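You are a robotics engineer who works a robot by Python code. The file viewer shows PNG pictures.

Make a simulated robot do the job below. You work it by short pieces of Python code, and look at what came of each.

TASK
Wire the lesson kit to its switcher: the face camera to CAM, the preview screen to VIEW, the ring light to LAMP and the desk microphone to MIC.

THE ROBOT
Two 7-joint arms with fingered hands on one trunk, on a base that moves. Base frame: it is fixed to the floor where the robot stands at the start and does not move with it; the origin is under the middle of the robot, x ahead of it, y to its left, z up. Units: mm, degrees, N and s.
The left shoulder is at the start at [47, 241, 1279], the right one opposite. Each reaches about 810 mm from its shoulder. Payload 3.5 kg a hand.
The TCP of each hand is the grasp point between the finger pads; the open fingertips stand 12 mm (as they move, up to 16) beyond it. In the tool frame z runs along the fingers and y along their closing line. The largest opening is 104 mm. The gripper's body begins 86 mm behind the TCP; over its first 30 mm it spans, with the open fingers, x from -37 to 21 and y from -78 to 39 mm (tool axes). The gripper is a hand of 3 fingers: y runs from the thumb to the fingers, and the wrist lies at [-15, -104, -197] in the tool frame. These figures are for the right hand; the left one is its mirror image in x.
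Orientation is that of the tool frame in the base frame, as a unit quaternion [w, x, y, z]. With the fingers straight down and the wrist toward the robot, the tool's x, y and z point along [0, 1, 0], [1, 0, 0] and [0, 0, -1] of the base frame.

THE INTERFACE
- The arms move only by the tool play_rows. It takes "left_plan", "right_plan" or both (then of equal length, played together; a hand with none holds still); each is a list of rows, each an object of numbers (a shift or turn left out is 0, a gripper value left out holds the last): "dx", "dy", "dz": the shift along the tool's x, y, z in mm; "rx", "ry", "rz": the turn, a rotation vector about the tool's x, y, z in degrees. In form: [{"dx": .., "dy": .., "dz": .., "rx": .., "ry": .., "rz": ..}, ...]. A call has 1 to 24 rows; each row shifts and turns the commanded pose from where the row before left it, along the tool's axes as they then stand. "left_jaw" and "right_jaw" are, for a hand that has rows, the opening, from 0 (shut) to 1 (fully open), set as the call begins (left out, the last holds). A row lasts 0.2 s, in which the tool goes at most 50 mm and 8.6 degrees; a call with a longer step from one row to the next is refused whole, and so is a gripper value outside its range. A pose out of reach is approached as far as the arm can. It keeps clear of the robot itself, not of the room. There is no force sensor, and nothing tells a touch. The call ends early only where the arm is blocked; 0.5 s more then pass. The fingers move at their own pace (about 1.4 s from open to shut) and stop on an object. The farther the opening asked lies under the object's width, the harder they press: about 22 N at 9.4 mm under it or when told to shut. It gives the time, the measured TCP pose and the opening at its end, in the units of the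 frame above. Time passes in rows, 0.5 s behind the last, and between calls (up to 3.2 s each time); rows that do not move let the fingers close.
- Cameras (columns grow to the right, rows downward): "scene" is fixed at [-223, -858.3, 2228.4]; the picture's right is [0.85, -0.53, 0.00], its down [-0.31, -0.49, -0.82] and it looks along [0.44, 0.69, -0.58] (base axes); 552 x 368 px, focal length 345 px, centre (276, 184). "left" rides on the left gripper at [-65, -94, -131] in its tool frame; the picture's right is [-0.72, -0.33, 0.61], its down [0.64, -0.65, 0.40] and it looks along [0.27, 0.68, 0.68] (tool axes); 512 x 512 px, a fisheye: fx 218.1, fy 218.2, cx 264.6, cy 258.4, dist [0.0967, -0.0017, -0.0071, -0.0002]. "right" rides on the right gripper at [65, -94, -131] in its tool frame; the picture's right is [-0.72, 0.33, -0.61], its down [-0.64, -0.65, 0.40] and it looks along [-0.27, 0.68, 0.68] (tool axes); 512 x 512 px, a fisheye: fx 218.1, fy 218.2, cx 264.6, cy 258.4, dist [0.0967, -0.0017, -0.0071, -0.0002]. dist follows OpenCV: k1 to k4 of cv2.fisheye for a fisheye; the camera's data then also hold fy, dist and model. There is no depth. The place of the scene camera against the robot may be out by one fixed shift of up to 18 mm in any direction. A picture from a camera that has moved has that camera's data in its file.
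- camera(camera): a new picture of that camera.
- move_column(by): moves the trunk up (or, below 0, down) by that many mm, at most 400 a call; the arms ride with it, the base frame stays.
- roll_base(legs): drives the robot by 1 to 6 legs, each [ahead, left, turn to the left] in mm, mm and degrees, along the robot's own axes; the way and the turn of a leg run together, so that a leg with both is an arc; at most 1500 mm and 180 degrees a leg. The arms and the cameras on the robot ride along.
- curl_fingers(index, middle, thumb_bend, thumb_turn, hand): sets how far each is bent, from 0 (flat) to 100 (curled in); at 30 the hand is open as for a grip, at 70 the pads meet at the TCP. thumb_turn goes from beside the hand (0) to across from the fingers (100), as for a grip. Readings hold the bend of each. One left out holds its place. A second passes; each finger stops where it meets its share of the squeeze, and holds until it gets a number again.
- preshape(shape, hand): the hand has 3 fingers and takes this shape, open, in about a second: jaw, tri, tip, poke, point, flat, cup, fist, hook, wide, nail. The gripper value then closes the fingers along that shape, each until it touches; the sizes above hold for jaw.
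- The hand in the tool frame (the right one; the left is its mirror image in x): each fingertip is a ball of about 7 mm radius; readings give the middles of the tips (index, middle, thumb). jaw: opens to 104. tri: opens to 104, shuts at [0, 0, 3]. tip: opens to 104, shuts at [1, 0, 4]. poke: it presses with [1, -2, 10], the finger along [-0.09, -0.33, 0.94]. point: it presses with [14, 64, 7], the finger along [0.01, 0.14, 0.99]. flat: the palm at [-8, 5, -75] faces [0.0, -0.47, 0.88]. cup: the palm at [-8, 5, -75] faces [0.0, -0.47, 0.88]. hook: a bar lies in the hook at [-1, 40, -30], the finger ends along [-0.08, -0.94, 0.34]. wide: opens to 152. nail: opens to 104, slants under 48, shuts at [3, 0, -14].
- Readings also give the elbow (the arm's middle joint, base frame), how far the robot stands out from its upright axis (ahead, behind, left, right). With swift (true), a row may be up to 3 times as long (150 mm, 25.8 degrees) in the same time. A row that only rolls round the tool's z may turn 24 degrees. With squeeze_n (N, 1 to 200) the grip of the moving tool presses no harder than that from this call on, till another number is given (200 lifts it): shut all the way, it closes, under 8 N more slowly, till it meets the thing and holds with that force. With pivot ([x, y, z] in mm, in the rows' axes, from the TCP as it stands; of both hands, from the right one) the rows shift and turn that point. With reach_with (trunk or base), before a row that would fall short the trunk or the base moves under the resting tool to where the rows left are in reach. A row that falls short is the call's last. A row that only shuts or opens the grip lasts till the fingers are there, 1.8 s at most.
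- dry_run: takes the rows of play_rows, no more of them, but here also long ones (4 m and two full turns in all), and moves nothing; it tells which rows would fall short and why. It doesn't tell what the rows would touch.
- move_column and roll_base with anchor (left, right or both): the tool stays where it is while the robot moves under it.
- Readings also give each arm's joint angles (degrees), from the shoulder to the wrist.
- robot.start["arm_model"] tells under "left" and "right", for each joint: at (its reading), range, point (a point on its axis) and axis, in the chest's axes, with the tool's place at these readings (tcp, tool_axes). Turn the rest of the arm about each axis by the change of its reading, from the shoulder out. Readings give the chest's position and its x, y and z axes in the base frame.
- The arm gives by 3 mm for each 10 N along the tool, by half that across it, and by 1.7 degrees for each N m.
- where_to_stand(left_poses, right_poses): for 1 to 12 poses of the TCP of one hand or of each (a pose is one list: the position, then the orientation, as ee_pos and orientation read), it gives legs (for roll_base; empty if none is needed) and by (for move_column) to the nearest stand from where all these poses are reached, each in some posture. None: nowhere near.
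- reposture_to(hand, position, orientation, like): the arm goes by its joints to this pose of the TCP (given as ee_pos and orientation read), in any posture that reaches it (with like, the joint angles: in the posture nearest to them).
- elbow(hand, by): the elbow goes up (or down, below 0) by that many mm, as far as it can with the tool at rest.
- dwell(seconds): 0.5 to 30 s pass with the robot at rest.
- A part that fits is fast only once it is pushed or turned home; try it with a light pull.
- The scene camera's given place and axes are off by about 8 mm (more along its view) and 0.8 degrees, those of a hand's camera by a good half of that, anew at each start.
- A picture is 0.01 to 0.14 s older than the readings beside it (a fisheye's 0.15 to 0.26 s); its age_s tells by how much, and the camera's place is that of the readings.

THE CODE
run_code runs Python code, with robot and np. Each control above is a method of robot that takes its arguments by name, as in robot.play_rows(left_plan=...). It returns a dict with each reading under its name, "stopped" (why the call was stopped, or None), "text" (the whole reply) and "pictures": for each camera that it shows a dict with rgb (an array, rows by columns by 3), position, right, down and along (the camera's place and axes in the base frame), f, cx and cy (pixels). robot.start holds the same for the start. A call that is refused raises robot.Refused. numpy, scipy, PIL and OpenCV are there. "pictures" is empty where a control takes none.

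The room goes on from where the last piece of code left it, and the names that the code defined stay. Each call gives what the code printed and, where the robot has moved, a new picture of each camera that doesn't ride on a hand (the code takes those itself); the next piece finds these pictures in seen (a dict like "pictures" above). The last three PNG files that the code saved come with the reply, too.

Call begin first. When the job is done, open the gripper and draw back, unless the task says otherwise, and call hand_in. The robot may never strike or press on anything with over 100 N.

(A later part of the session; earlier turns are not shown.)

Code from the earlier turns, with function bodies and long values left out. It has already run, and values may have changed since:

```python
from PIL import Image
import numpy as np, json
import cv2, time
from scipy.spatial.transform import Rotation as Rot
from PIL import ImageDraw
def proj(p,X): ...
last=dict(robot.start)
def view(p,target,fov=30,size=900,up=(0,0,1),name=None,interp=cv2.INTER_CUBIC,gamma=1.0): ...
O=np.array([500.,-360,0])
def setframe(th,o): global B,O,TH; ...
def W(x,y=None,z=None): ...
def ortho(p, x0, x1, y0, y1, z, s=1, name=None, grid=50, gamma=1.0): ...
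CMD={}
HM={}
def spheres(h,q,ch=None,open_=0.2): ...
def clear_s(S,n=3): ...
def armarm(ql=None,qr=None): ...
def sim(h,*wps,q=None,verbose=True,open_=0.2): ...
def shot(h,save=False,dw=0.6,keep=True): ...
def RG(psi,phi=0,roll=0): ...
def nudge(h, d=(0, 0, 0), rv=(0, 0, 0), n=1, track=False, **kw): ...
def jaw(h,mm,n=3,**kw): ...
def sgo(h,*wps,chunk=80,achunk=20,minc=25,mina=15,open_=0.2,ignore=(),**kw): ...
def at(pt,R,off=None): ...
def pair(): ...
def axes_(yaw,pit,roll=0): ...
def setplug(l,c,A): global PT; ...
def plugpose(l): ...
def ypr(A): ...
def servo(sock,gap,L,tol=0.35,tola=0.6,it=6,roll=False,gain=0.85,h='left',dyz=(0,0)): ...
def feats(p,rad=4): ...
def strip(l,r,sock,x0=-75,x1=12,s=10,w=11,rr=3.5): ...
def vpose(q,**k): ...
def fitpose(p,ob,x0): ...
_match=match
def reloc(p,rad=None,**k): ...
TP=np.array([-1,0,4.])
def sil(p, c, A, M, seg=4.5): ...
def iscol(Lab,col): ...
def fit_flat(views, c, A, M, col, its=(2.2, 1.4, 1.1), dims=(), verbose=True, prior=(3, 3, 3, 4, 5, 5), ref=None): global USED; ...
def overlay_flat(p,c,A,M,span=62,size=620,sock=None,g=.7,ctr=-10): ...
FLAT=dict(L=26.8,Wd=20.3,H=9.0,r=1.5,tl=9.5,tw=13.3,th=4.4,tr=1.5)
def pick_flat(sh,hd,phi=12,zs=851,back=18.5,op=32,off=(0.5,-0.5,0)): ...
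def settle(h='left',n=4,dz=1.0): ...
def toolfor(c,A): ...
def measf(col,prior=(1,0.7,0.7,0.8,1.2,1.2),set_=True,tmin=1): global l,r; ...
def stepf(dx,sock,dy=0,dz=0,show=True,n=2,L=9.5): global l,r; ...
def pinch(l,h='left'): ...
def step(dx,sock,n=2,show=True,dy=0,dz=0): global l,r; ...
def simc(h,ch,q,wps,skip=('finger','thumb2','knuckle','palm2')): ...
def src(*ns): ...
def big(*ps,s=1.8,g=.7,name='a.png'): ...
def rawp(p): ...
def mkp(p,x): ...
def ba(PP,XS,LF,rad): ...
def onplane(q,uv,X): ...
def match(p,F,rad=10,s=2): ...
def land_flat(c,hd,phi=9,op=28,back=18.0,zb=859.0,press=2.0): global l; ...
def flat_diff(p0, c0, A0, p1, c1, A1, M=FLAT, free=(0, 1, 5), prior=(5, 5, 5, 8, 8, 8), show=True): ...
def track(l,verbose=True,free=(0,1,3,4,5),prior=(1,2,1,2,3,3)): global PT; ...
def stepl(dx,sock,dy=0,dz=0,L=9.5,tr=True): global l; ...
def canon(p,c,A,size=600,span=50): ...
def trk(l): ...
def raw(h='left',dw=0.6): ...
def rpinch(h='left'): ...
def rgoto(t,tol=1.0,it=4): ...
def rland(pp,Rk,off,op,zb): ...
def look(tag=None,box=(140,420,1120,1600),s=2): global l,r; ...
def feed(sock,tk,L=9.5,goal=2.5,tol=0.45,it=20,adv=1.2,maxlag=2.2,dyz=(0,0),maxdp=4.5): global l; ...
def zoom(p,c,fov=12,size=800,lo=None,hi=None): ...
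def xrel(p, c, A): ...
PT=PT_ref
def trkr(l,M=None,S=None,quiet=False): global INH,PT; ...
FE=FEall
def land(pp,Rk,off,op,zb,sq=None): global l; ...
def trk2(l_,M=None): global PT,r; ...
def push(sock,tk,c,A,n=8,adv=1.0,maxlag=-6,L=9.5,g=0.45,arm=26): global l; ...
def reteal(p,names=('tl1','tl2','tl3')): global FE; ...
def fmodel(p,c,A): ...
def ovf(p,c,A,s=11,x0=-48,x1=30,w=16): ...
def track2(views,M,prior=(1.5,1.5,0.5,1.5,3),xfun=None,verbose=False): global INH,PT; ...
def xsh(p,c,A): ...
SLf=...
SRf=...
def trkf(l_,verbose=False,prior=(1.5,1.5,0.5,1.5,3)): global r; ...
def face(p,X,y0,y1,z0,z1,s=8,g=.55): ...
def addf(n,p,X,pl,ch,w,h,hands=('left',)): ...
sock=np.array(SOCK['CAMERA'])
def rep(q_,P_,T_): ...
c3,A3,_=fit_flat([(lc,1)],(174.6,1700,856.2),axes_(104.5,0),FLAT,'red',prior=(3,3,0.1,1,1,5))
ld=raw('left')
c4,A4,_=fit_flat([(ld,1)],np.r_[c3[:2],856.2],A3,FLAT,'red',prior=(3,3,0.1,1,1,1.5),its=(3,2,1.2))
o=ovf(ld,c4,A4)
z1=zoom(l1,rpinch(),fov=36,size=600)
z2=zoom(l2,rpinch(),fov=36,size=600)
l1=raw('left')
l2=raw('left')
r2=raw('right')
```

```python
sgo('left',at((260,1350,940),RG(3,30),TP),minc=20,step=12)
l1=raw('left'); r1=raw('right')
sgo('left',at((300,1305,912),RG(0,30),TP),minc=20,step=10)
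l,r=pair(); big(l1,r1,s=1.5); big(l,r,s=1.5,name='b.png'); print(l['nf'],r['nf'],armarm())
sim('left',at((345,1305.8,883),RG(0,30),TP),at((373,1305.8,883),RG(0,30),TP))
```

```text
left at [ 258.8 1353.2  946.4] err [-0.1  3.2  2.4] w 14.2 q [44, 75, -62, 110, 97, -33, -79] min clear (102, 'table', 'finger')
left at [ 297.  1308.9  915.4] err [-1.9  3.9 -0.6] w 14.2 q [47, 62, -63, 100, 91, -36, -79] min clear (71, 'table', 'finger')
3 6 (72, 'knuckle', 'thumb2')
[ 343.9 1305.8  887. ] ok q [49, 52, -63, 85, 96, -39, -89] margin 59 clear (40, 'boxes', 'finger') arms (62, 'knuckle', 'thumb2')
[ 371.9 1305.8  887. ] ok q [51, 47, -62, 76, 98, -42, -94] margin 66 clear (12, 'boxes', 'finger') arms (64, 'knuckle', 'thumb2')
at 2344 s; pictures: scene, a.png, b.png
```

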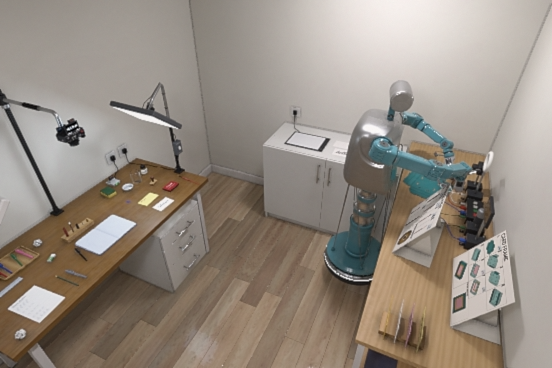

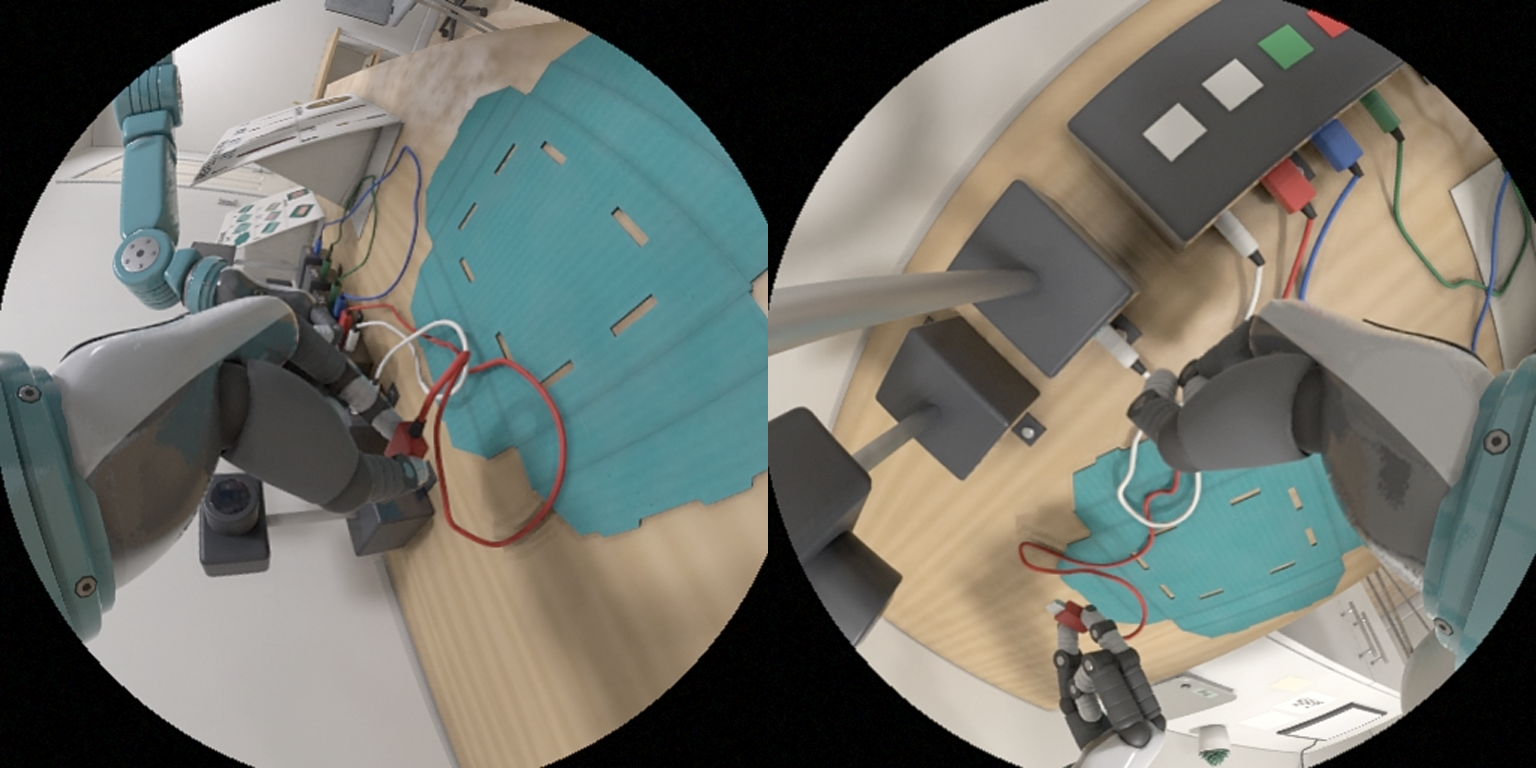

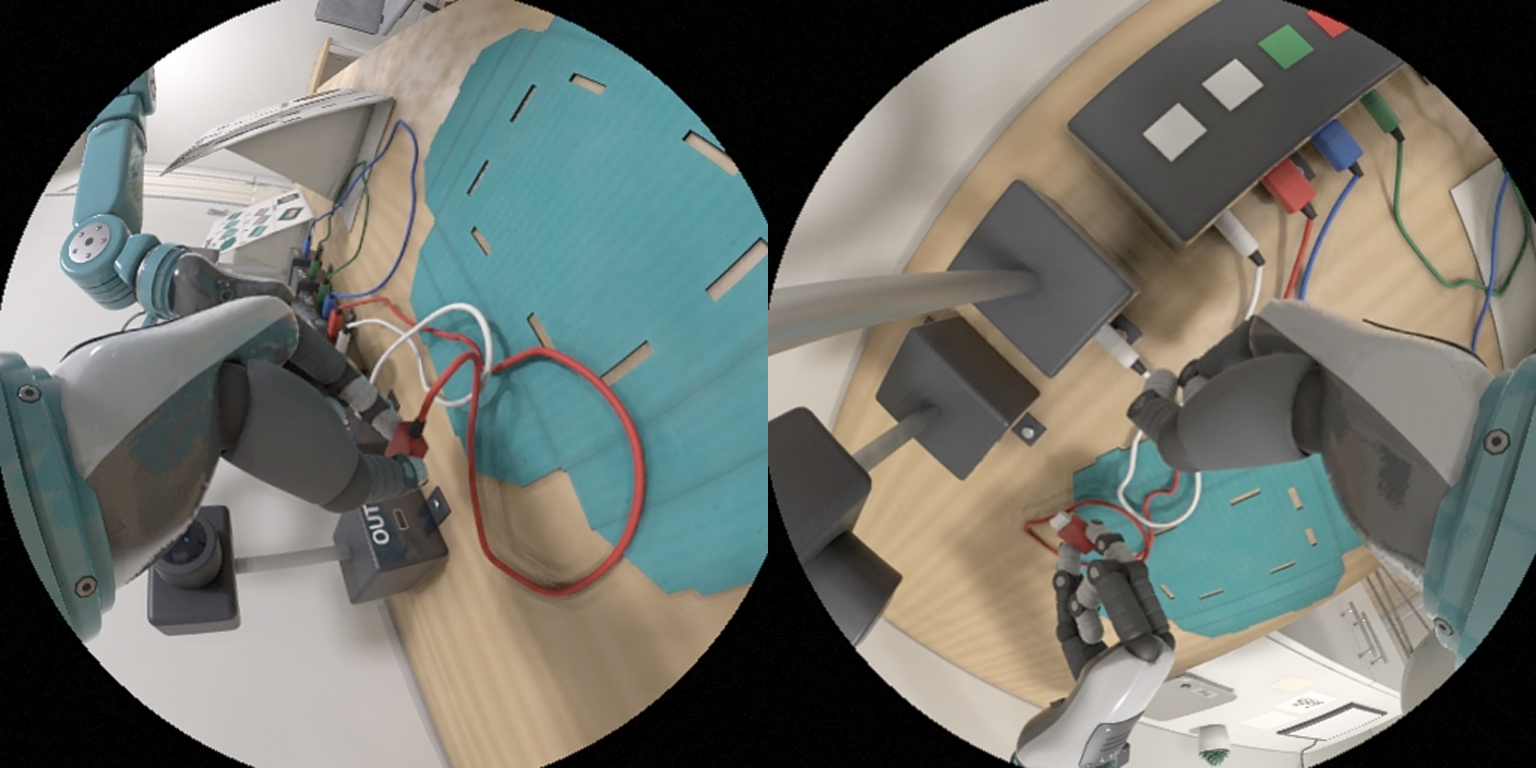

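```python
feats(l); feats(r)
Image.fromarray(face(l,390.1,1255,1360,840,920,s=8)).save('a.png')
ortho(l,190,400,1200,1440,853.7,s=4,grid=10,gamma=.8,name='b.png')
```

```text
tl1 [0.02, 0.04] 0.98;   tl2 [-0.13, -0.11] 0.98;   tl3 [0.1, 0.09] 0.98;[ 2.  -1.4  0.3  0.   0.   0. ]
   b1 [-0.11, -0.0] 0.97;   b2 [0.0, 0.05] 0.98;   b3 [0.08, -0.01] 0.97;   rF [-0.0, 0.03] 0.99;   rC [-0.04, 0.02] 1.0;   rP [0.06, -0.08] 1.0;[ 1.4  0.6  1.4 -0.  -0.   0.1]
at 2344 s; pictures: a.png, b.png
```

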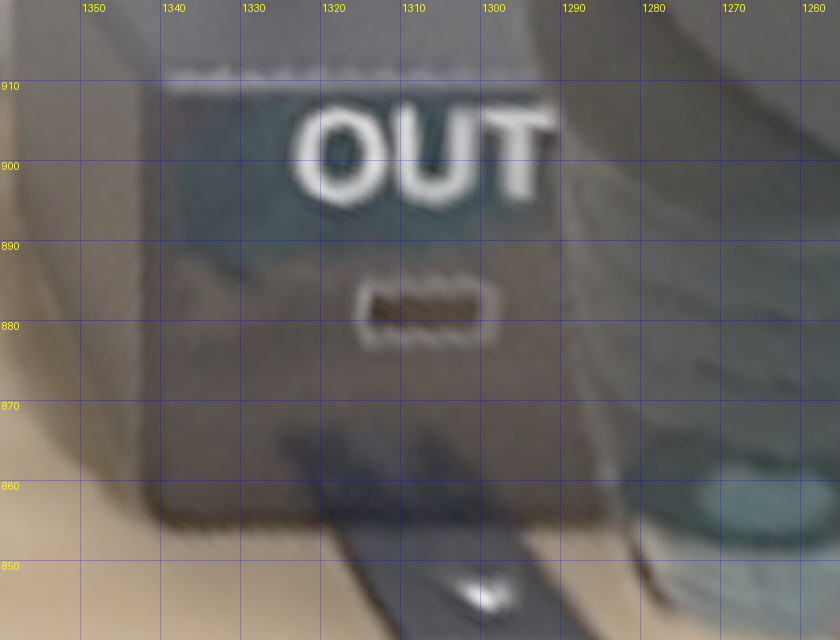

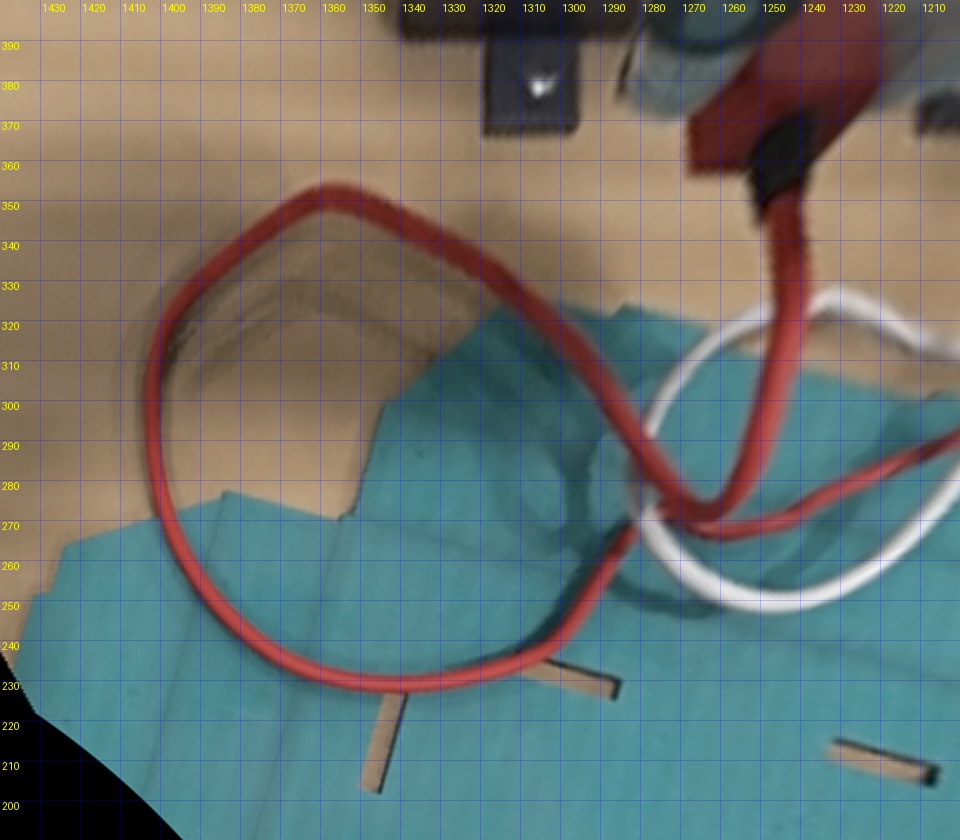

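```python
HM0=HM['left'].copy(); HM['left']=np.ones_like(HM0)*HM0.max()
ob=[]
for n in ('sCAMERA','tOUTc','tl1','tl2','tl3'):
    m=_match(l,FE[n],4); print(n,None if m is None else (np.round(m[0]-proj(l,W(FE[n]['X'])),2),round(float(m[1]),2)))
    if m is not None and m[1]>0.6: ob.append((n,m[0]))
HM['left']=HM0
p0_=rawp(l); x,o=fitpose(p0_,ob,l['shift']); l5=dict(p0_); l5.update(o); l5['shift']=x; l5['nf']=len(ob); print(x)
for n,u in ob: print(n,np.round(u-proj(l5,W(FE[n]['X'])),2))
Image.fromarray(face(l5,390.1,1280,1350,845,915,s=11)).save('a.png')
```

```text
sCAMERA (array([0.3, 0.8]), 0.91)
tOUTc (array([0.3, 0.8]), 0.96)
tl1 (array([0., 0.]), 0.98)
tl2 (array([-0.1, -0.1]), 0.98)
tl3 (array([0.1, 0.1]), 0.98)
[ 2.4 -2.5  0.1  0.1 -0.  -0. ]
sCAMERA [-0.   0.1]
tOUTc [ 0. -0.]
tl1 [ 0.  -0.1]
tl2 [-0.1 -0.1]
tl3 [0.1 0.2]
at 2344 s; pictures: a.png
```

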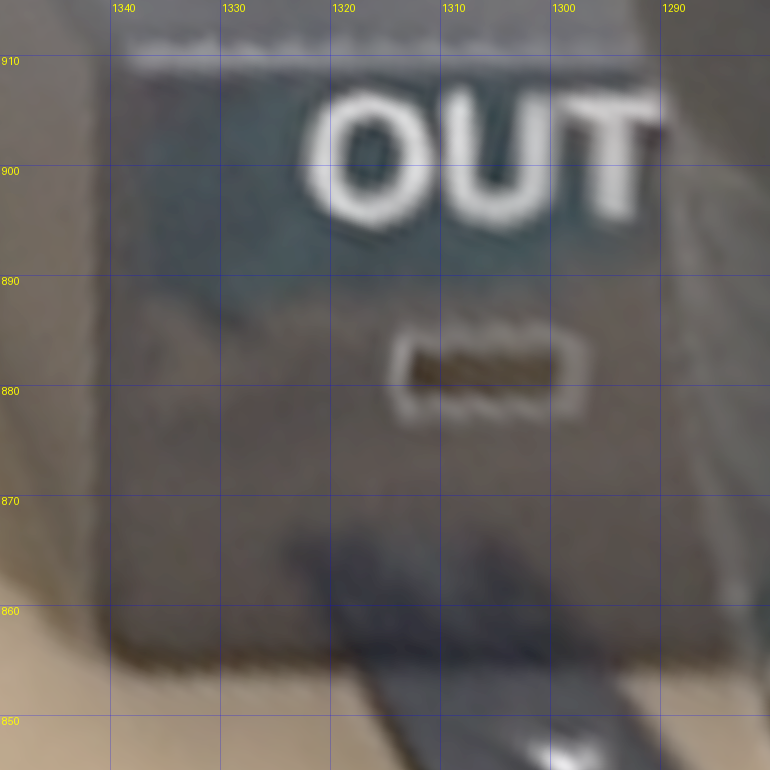

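```python
Ts=[addf('tO',l5,(390.4,1317,900.5),'front','gray',15,16),
    addf('cCL',l5,(390.6,1337,857),'front','gray',12,12),
    addf('fCL',l5,(368,1316,853),'top','gray',12,12),
    addf('tl4',l5,(271,1354,853.7),'top','teal',14,14),
    addf('tl5',l5,(299,1343,853.7),'top','teal',14,14),
    addf('tl6',l5,(277,1383,853.7),'top','teal',12,12),
    addf('tl7',l5,(210,1220,853.5),'top','teal',36,18),
    addf('tl8',l5,(209,1345,853.5),'top','teal',14,20)]
Image.fromarray(np.hstack([cv2.resize(cv2.normalize(t,None,0,255,cv2.NORM_MINMAX).astype(np.uint8),(120,120)) for t in Ts])).save('b.png')
sgo('left',at((333,1303,888),RG(0,30),TP),minc=15,step=8,ignore=('table',))
l,r=pair(); feats(l); print(pinch(l)-sock,last['left_width'])
c0=pinch(l)+np.array([17.5,0,-2.5])
c,A,_=fit_flat([(l,None),(r,1)],c0,axes_(0,0),FLAT,'red',its=(3,2.2,1.4,1.1)); print(c-pinch(l))
Image.fromarray(np.vstack([ovf(q,c,A) for q in (l,r)])).save('a.png'); big(l,r,s=1.5,name='c.png')
```

```text
left at [ 330.2 1305.8  892.7] err [-1.6  2.8  0.7] w 14.2 q [48, 55, -63, 90, 94, -38, -86] min clear (54, 'boxes', 'finger')
   tl1 [-0.09, 0.04] 0.98;   tl2 [-0.17, 0.02] 0.98;   tl3 [0.03, 0.08] 0.98;   cCL [0.04, 0.05] 0.99;   fCL [0.06, -0.44] 0.94;   tl4 [-0.02, 0.2] 1.0;   tl5 [0.01, 0.01] 1.0;   tl6 [-0.02, 0.06] 1.0;   tl7 [-0.0, -0.02] 0.99;   tl8 [-0.04, -0.02] 0.99;[ 1.6 -2.  -0.2  0.  -0.  -0. ]
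[-56.9   0.    8.5] 14.2
shoulder [348.62, 1305.84, 886.4] ypr [4.0, -0.2, -1.6] tip [358.1, 1306.5, 886.36] n 18 mad 0.17 sd [0.13, 0.23, 0.2, 1.33, 0.8, 0.69] {}
[15.5 -0.  -3.2]
at 2346 s; pictures: scene, b.png, a.png, c.png
```

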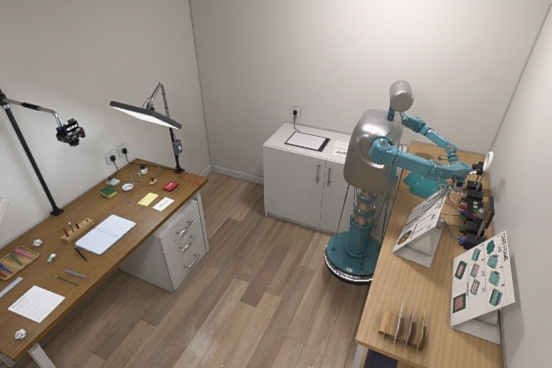

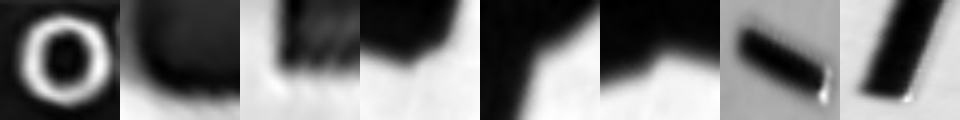

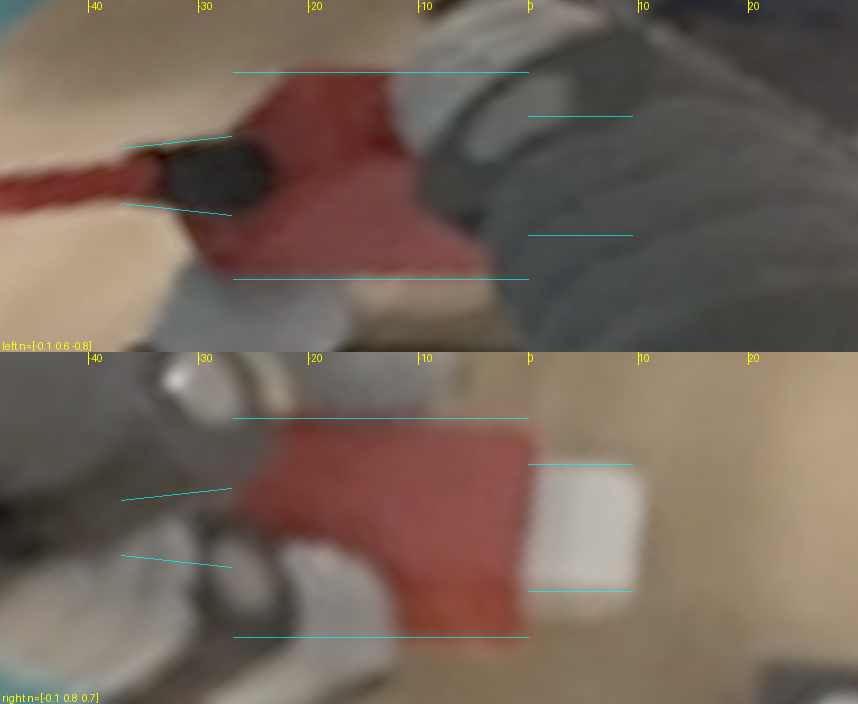

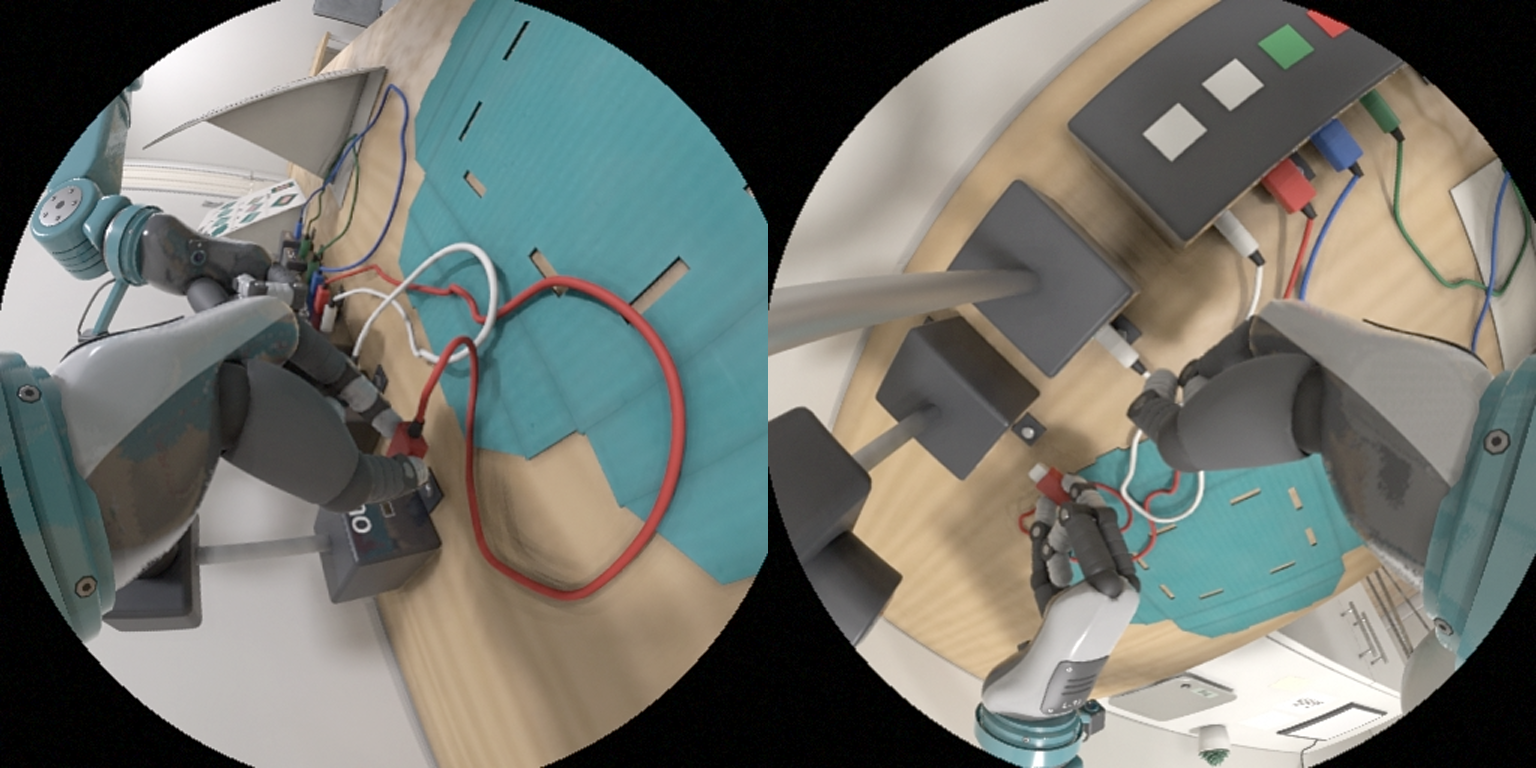

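```python
c1,A1,_=fit_flat([(l,None),(r,None)],c+(0,-0.6,-0.5),axes_(1.5,0),FLAT,'red',its=(2.2,1.4,1.1))
def show(c,A,name='a.png'):
    out=[]
    for p in (l,r):
        cc=c+A@np.array([-8,0,0]); v=view(p,W(cc),(20 if p is l else 12),700,up=B@np.array([1.,0,0]) if p is r else B@np.array([0,0,1.]))
        im=v['rgb'].astype(float); im=(255*np.clip((im-np.percentile(im,1))/(np.percentile(im,99.5)-np.percentile(im,1)),0,1)**.8).astype(np.uint8)
        I=Image.fromarray(im); d=ImageDraw.Draw(I)
        for nm,P_,nn,key in sil(p,c,A,FLAT):
            for u in proj(v,(c+P_@A.T)@B.T+O): d.ellipse([u[0]-1,u[1]-1,u[0]+1,u[1]+1],fill=(0,255,255))
        for q,P_,nm in USED:
            if q is p: u=proj(v,W(P_)); d.ellipse([u[0]-3,u[1]-3,u[0]+3,u[1]+3],outline=(255,255,0))
        out.append(np.array(I))
    Image.fromarray(np.hstack(out)).save(name)
show(c1,A1); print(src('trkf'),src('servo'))
```

```text
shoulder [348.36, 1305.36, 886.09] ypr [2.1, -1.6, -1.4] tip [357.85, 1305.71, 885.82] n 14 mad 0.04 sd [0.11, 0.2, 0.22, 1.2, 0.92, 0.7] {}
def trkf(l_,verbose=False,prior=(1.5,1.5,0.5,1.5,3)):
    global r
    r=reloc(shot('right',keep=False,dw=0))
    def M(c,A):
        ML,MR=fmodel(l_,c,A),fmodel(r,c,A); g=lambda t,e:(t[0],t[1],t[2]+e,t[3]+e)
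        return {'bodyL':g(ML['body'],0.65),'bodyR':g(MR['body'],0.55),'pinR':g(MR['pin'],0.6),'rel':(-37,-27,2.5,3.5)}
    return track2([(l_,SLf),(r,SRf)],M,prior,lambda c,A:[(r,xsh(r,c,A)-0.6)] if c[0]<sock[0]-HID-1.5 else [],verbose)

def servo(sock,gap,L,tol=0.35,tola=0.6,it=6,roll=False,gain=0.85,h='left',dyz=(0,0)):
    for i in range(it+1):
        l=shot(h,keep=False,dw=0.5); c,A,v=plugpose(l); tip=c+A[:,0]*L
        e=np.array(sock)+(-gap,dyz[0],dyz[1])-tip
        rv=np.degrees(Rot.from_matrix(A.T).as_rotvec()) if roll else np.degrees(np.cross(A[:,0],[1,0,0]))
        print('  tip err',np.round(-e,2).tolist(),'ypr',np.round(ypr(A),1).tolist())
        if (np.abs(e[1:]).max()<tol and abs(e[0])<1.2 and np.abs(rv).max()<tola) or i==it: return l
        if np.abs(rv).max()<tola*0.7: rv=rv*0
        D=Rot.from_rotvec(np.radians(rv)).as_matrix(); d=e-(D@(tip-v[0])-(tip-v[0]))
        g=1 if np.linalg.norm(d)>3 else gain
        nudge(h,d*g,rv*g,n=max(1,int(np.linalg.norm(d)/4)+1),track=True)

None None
at 2346 s; pictures: a.png
```

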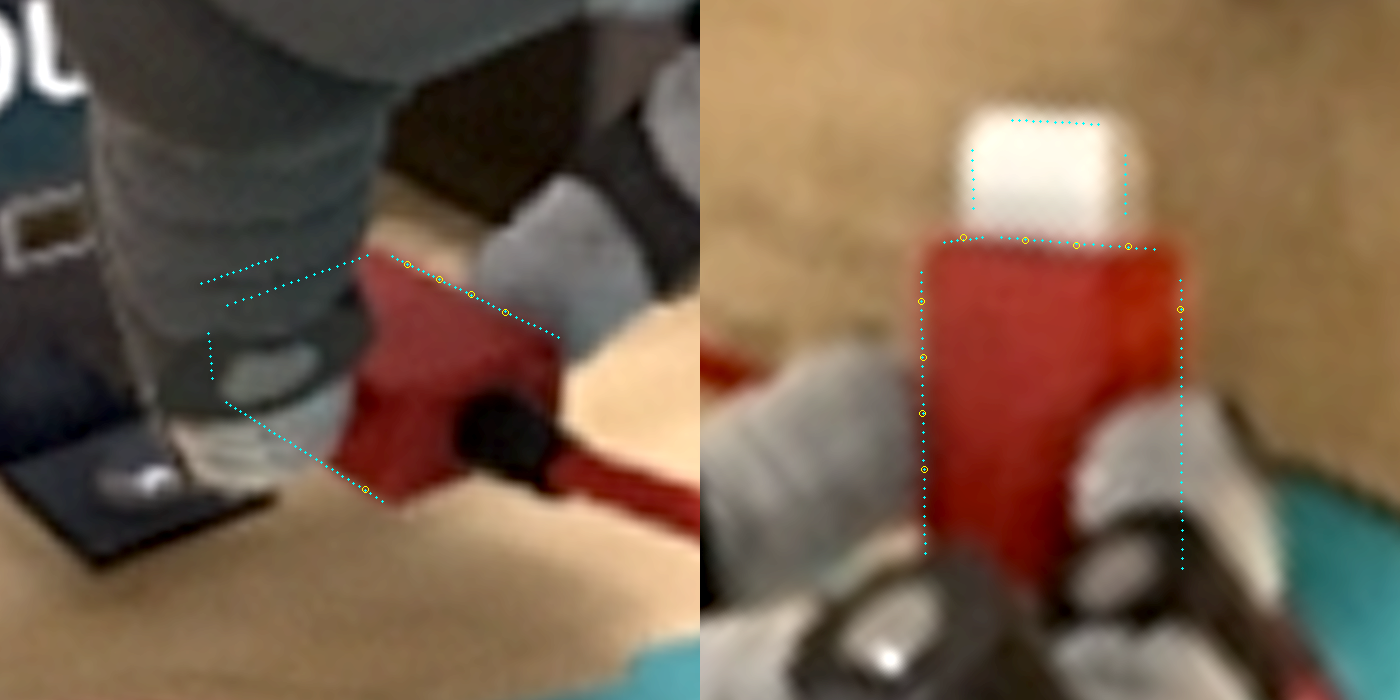

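```python
setplug(l,c1,A1); l=servo(sock,14,9.5,roll=True,it=4)
l,r=pair(); c,A,_=plugpose(l)
c1,A1,_=fit_flat([(l,None),(r,None)],c,A,FLAT,'red',its=(1.8,1.2,1.1)); print('pred',c,ypr(A)); feats(l)
show(c1,A1); print(clear_s(spheres('left',last['left_joint angles'],open_=0.15),12)[:3],armarm())
```

```text
tip err [-18.2, 0.0, 4.7] ypr [2.1, -1.6, -1.4]
  tip err [-0.01, 1.24, 1.27] ypr [-0.1, -0.3, -0.1]
  tip err [0.56, 0.13, 0.08] ypr [-0.2, -0.2, -0.2]
shoulder [367.65, 1305.59, 880.78] ypr [-0.0, 0.9, -2.1] tip [377.15, 1305.59, 880.92] n 14 mad 0.11 sd [0.1, 0.28, 0.25, 1.82, 1.11, 0.78] {}
pred [ 367.  1306.1  881.2] [-0.1 -0.2 -0.2]
   tl1 [0.0, 0.03] 0.98;   tl2 [-0.13, -0.07] 0.98;   tl3 [0.0, 0.04] 0.98;   cCL [-0.07, -0.06] 0.98;   tl4 [0.18, 0.38] 0.99;   tl5 [0.1, 0.06] 1.0;   tl6 [-0.15, -0.15] 0.99;   tl7 [0.19, -0.01] 0.99;   tl8 [-0.08, -0.23] 0.99;[ 1.6 -2.5  0.8 -0.  -0.  -0. ]
[(37, 'boxes', 'finger'), (41, 'table', 'finger'), (47, 'camhead', 'palm')] (64, 'knuckle', 'thumb2')
at 2351 s; pictures: scene, a.png
```

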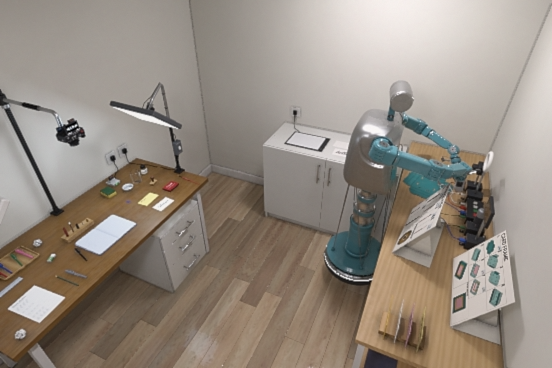

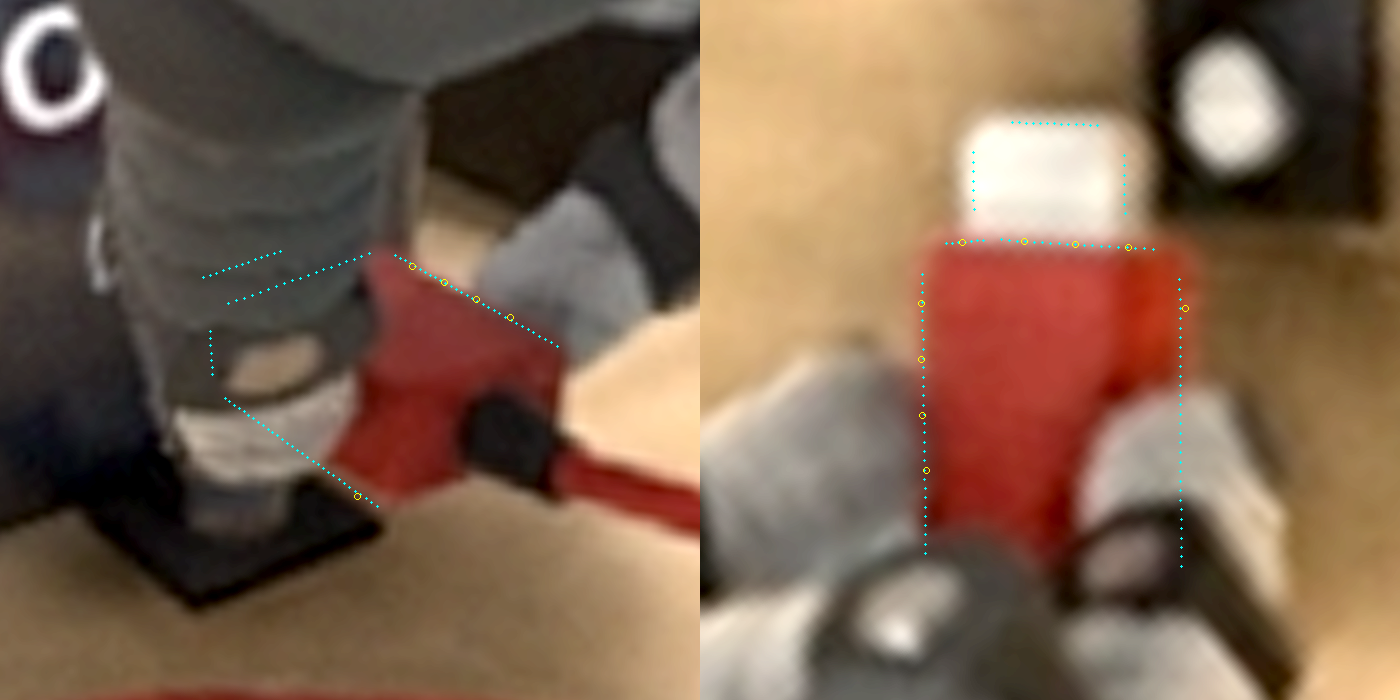

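```python
def wire(p,c,A,fov=12):
    cc=c+A@np.array([-22,0,0]); v=view(p,W(cc),fov,700,up=B@np.array([0,0,1.]))
    im=v['rgb'].astype(float); im=(255*np.clip((im-np.percentile(im,1))/(np.percentile(im,99.5)-np.percentile(im,1)),0,1)**.7).astype(np.uint8)
    I=Image.fromarray(im); d=ImageDraw.Draw(I); w,h,L=FLAT['Wd']/2-.44,FLAT['H']/2-.44,FLAT['L']-.44
    for a,b in (((-L,w,h),(-L,-w,h)),((-L,w,-h),(-L,-w,-h)),((-L,w,h),(-L,w,-h)),((-L,-w,h),(-L,-w,-h)),((-L,-w,h),(0,-w,h)),((-L,w,h),(-10,w,h)),((-L,w,-h),(-10,w,-h))):
        P_=np.linspace(a,b,14)
        for u in proj(v,(c+P_@A.T)@B.T+O): d.ellipse([u[0]-1.5,u[1]-1.5,u[0]+1.5,u[1]+1.5],fill=(0,255,255))
    return np.array(I)
cA,AA,_=fit_flat([(l,None),(r,None)],c1,np.eye(3),FLAT,'red',its=(1.4,1.1),prior=(3,3,3,0.2,5,5))
cB,AB,_=fit_flat([(l,None),(r,None)],c1,Rot.from_euler('x',-3,degrees=True).as_matrix(),FLAT,'red',its=(1.4,1.1),prior=(3,3,3,0.2,5,5))
Image.fromarray(np.hstack([wire(l,cA,AA),wire(l,cB,AB)])).save('a.png')
```

```text
shoulder [367.69, 1305.43, 880.83] ypr [0.4, 0.5, 0.0] tip [377.19, 1305.5, 880.92] n 13 mad 0.04 sd [0.1, 0.17, 0.21, 0.2, 1.01, 0.76] {}
shoulder [367.7, 1305.76, 880.61] ypr [0.5, -0.0, -3.0] tip [377.19, 1305.85, 880.61] n 12 mad 0.03 sd [0.11, 0.18, 0.24, 0.2, 1.32, 0.84] {}
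at 2351 s; pictures: a.png
```

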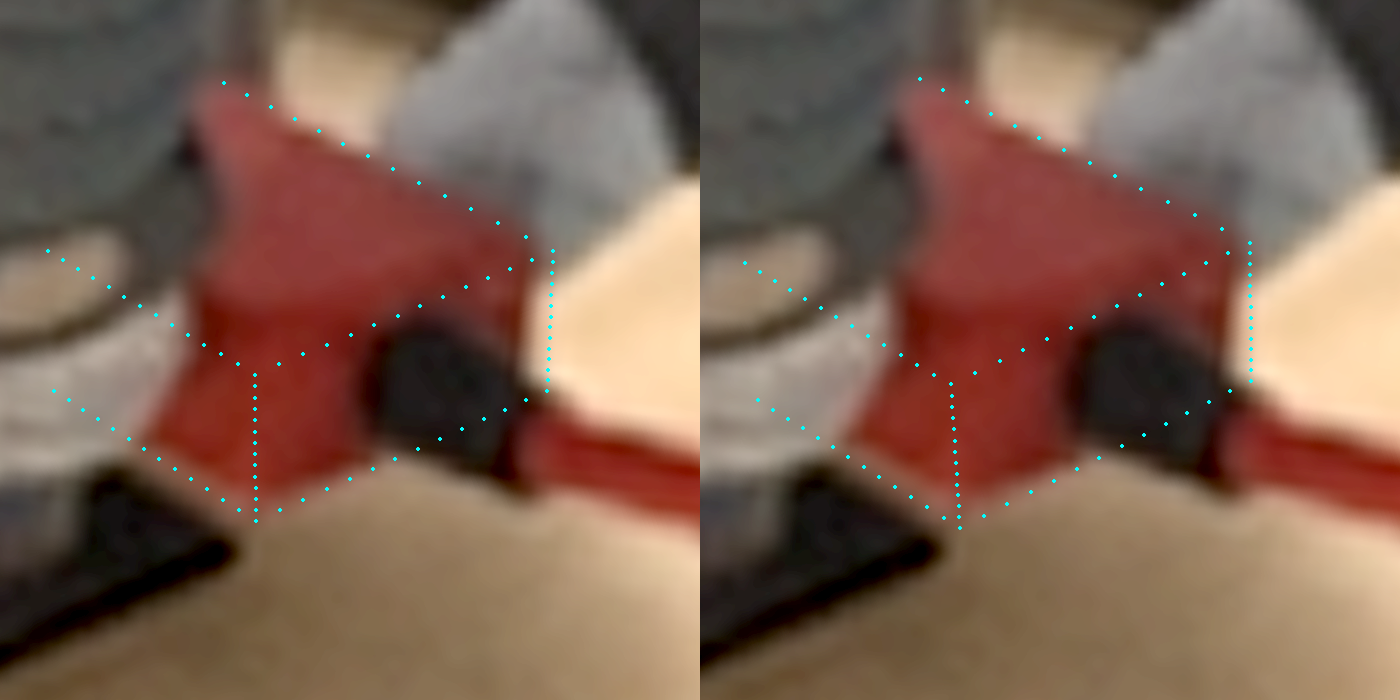

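```python
setplug(l,cA,AA); HID=1.5; PIV=-15; PT_ref=PT; INH=np.zeros(5)
c,A=trkf(l,True,prior=(2,2,2,3,3))
print(c,ypr(A),SLf,SRf)
Image.fromarray(np.vstack([ovf(q,c,A) for q in (l,r)])).save('a.png')
```

```text
lbodyL-1@-9:-0.00 lbodyL-1@-5:-0.17 lbodyL+1@-21:0.41 lbodyL-1@-24:0.37 lrel+1@-29:-0.17 lrel-1@-30:-0.18 rpinR+1@2:0.50 rpinR+1@4:0.51 rpinR+1@6:0.53 rpinR-1@2:-0.45 rpinR-1@4:-0.48 rpinR-1@6:-0.56 rbodyR+1@-6:-0.01 rbodyR+1@-20:0.00 rx+0@0:-0.04
tip [-13.85, 0.33, -1.64] yp [1.9, -1.6] | in hand [-1.0, -0.0, -0.6, 1.5, -2.1] w 11.8 lag [0.6, 3.5, 2.1] [9, 5] 15
[ 366.7 1305.8  879.7] [ 1.9 -1.6  0. ] [('bodyL', -1, -9, -5), ('bodyL', -1, -5, -1.5), ('bodyL', 1, -21, -16), ('bodyL', -1, -24, -13), ('rel', 1, -29, -26), ('rel', -1, -30, -26)] [('pinR', 1, 2, 4), ('pinR', 1, 4, 6), ('pinR', 1, 6, 9), ('pinR', -1, 2, 4), ('pinR', -1, 4, 6), ('pinR', -1, 6, 9), ('bodyR', 1, -6, -1), ('bodyR', 1, -20, -10)]
at 2351 s; pictures: a.png
```

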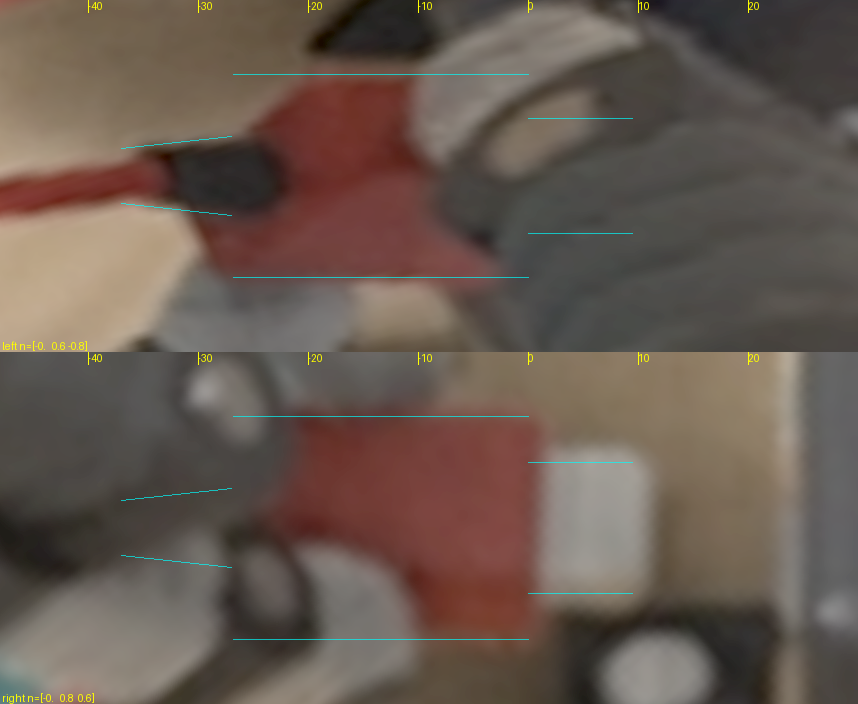

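```python
setplug(l,cA,AA); PT0=PT
def trk3(l_,prior=(1.5,0.6,0.6,0.3,2.0,1.2)):
    global r,PT
    r=reloc(shot('right',keep=False,dw=0)); c,A,v=plugpose(l_)
    c1,A1,_=fit_flat([(l_,None),(r,None)],c,A,FLAT,'red',its=(1.6,1.1),prior=prior,verbose=False); setplug(l_,c1,A1)
    print('tip',np.round(c1+A1[:,0]*9.5-sock,2).tolist(),'ypr',np.round(ypr(A1),1).tolist(),'| PT',np.round(PT[0]-PT0[0],1).tolist(),'w',last['left_width'],'lag',np.round(v[0]-CMD['left'][0],1).tolist(),l_['nf'],r['nf'],len(USED)); return c1,A1
c,A=feed(sock,trk3,goal=-3.2,tol=0.4,it=8,maxlag=2.5,maxdp=7)
show(c,A)
```

```text
tip [-12.79, -0.5, 0.12] ypr [-0.5, 1.5, 0.0] | PT [0.1, 0.1, -0.1] w 11.8 lag [0.5, 3.5, 2.1] 9 6 11
tip [-9.41, 0.11, -0.42] ypr [-0.4, 0.4, -0.1] | PT [-0.0, 0.1, -0.1] w 11.8 lag [1.0, 3.9, 1.9] 9 5 13
tip [-6.12, -1.07, -0.21] ypr [-0.7, 1.0, -0.1] | PT [0.0, 0.3, -0.0] w 12.8 lag [1.2, 3.0, 1.8] 10 5 12
tip [-3.37, -0.8, -0.2] ypr [-1.4, 1.3, -0.0] | PT [0.0, 0.1, 0.0] w 12.9 lag [1.0, 2.7, 1.7] 10 5 11
tip [-1.98, -0.32, -0.28] ypr [-1.9, 1.1, 0.1] | PT [0.1, 0.5, 0.4] w 12.9 lag [0.9, 3.2, 1.7] 10 5 7
at 2356 s; pictures: scene, a.png
```

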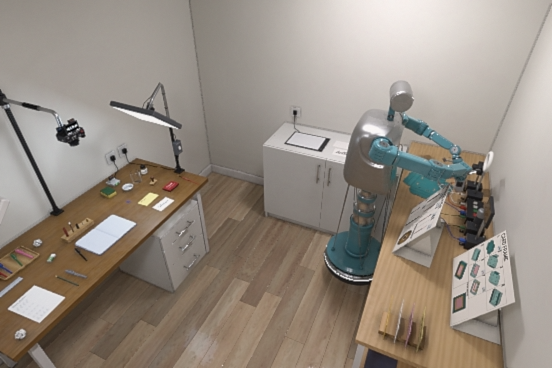

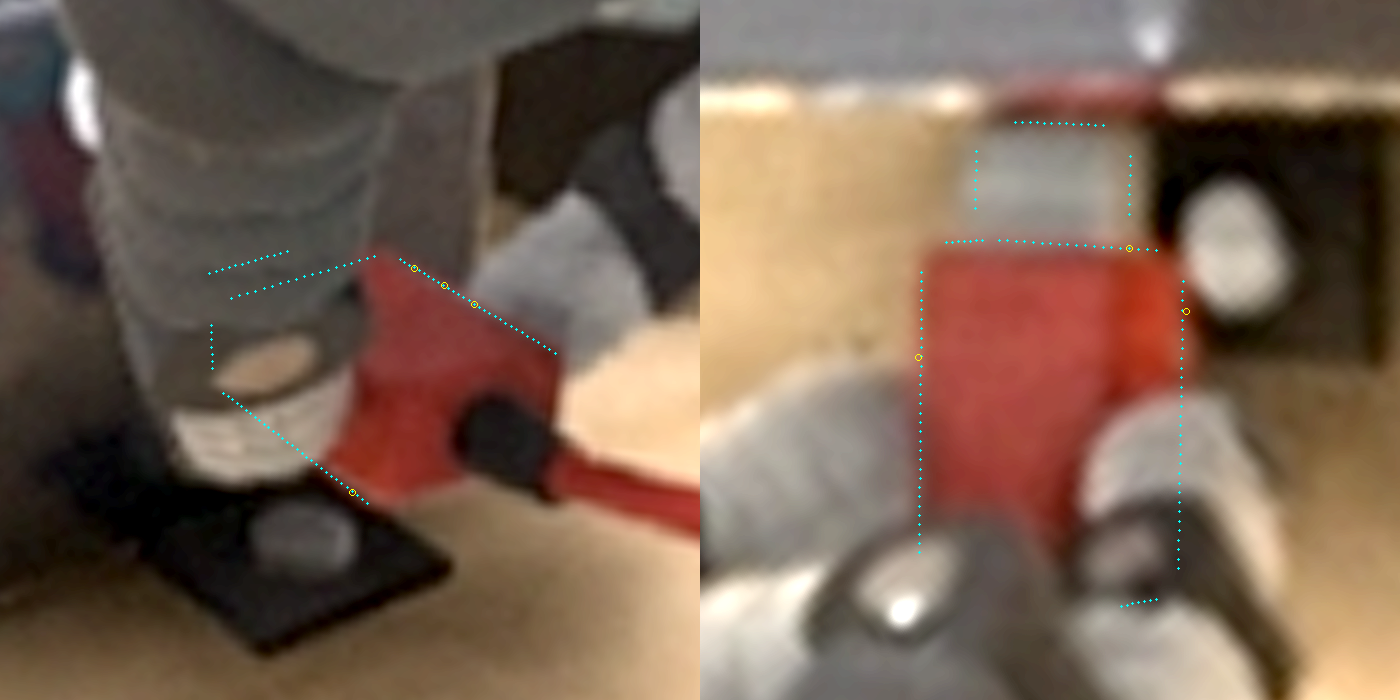

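```python
P,R=vpose(l); c0=P+R@PT0[0]; A0=R@PT0[1]; print('rigid',c0+A0[:,0]*9.5-sock,ypr(A0))
nudge('left',(0,0.5,0.35),n=2,track=True); PT=PT0
l=reloc(shot('left',keep=False,dw=0.5)); P,R=vpose(l); c0=P+R@PT0[0]; A0=R@PT0[1]; print('rigid',c0+A0[:,0]*9.5-sock,ypr(A0))
c,A=trk3(l,prior=(1.5,0.6,0.6,0.3,1.5,0.6))
Image.fromarray(np.vstack(strip(l,r,sock,x0=-50,x1=8,s=14,w=15))).save('a.png')
```

```text
rigid [-2.3  0.5 -0.1] [0.4 0.7 0.1]
rigid [-2.1  0.5  0.1] [0.4 0.4 0.1]
tip [-2.05, 0.36, 0.2] ypr [0.1, 1.7, -0.0] | PT [-0.0, 0.1, 0.1] w 12.9 lag [1.1, 2.6, 1.7] 9 5 7
at 2357 s; pictures: scene, a.png
```

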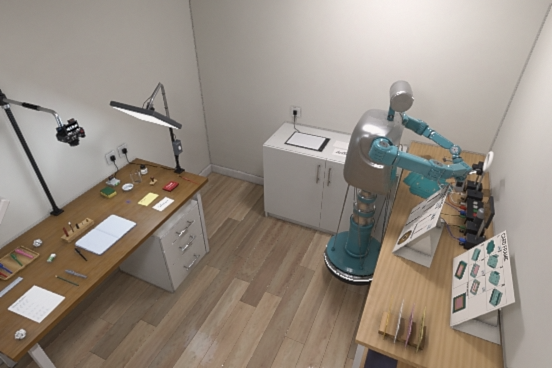

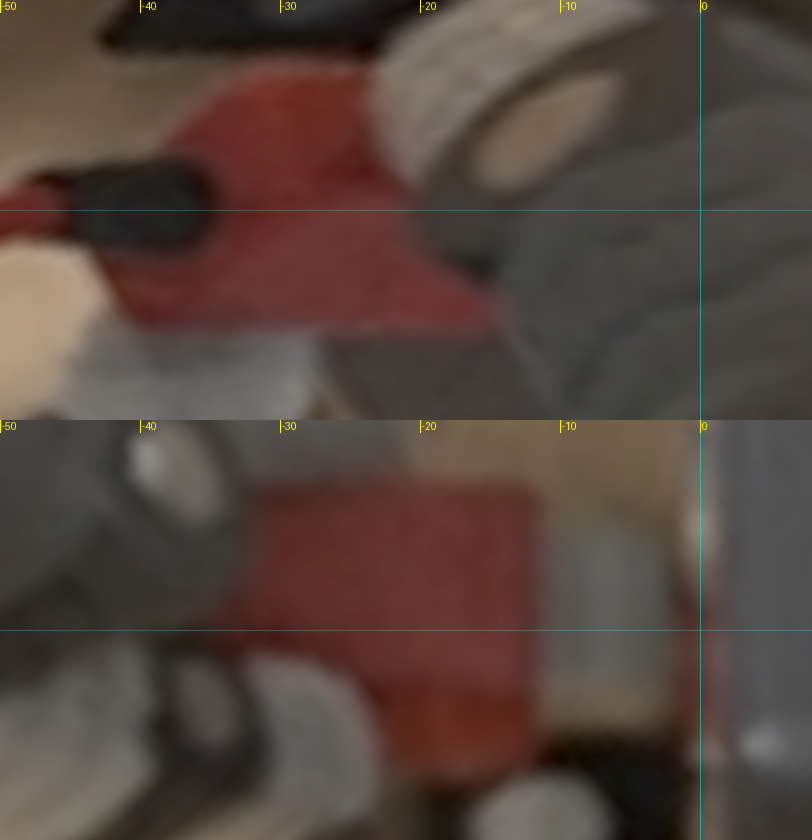

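```python
ims=[]
for k in range(5):
    nudge('left',(1.2,-0.1*(k==0),0),n=2,track=True); l=reloc(shot('left',keep=False,dw=0.5)); c,A=trk3(l,prior=(1.5,0.6,0.6,0.3,2.5,1.0))
    lg=(vpose(l)[0]-CMD['left'][0])[0]
    if k in (2,4) or lg<-1.5: ims+=strip(l,r,sock,x0=-50,x1=8,s=12,w=15)
    if lg<-1.5: break
Image.fromarray(np.hstack([np.vstack(ims[i:i+2]) for i in range(0,len(ims),2)])).save('a.png')
```

```text
tip [-1.69, 1.94, 0.16] ypr [-0.4, 1.1, -0.1] | PT [0.1, -0.4, -0.2] w 12.9 lag [0.3, 4.0, 1.4] 9 5 11
tip [-0.59, 1.84, 0.01] ypr [0.0, 1.5, 0.1] | PT [-0.3, -0.6, -0.1] w 12.2 lag [0.5, 3.5, 1.5] 10 5 11
tip [0.26, 2.25, -1.33] ypr [-0.1, 0.2, 0.1] | PT [-0.4, -0.5, 0.1] w 12.2 lag [0.1, 4.0, 0.6] 10 5 12
tip [0.8, 1.54, -1.29] ypr [-0.2, -1.0, 0.1] | PT [-0.8, -0.3, -0.2] w 13.7 lag [-0.1, 3.5, 0.9] 10 5 7
tip [0.56, 1.64, -1.4] ypr [-0.3, -1.2, 0.0] | PT [-1.6, -0.2, -0.1] w 13.7 lag [-0.8, 3.7, 1.2] 10 6 8
at 2363 s; pictures: scene, a.png
```

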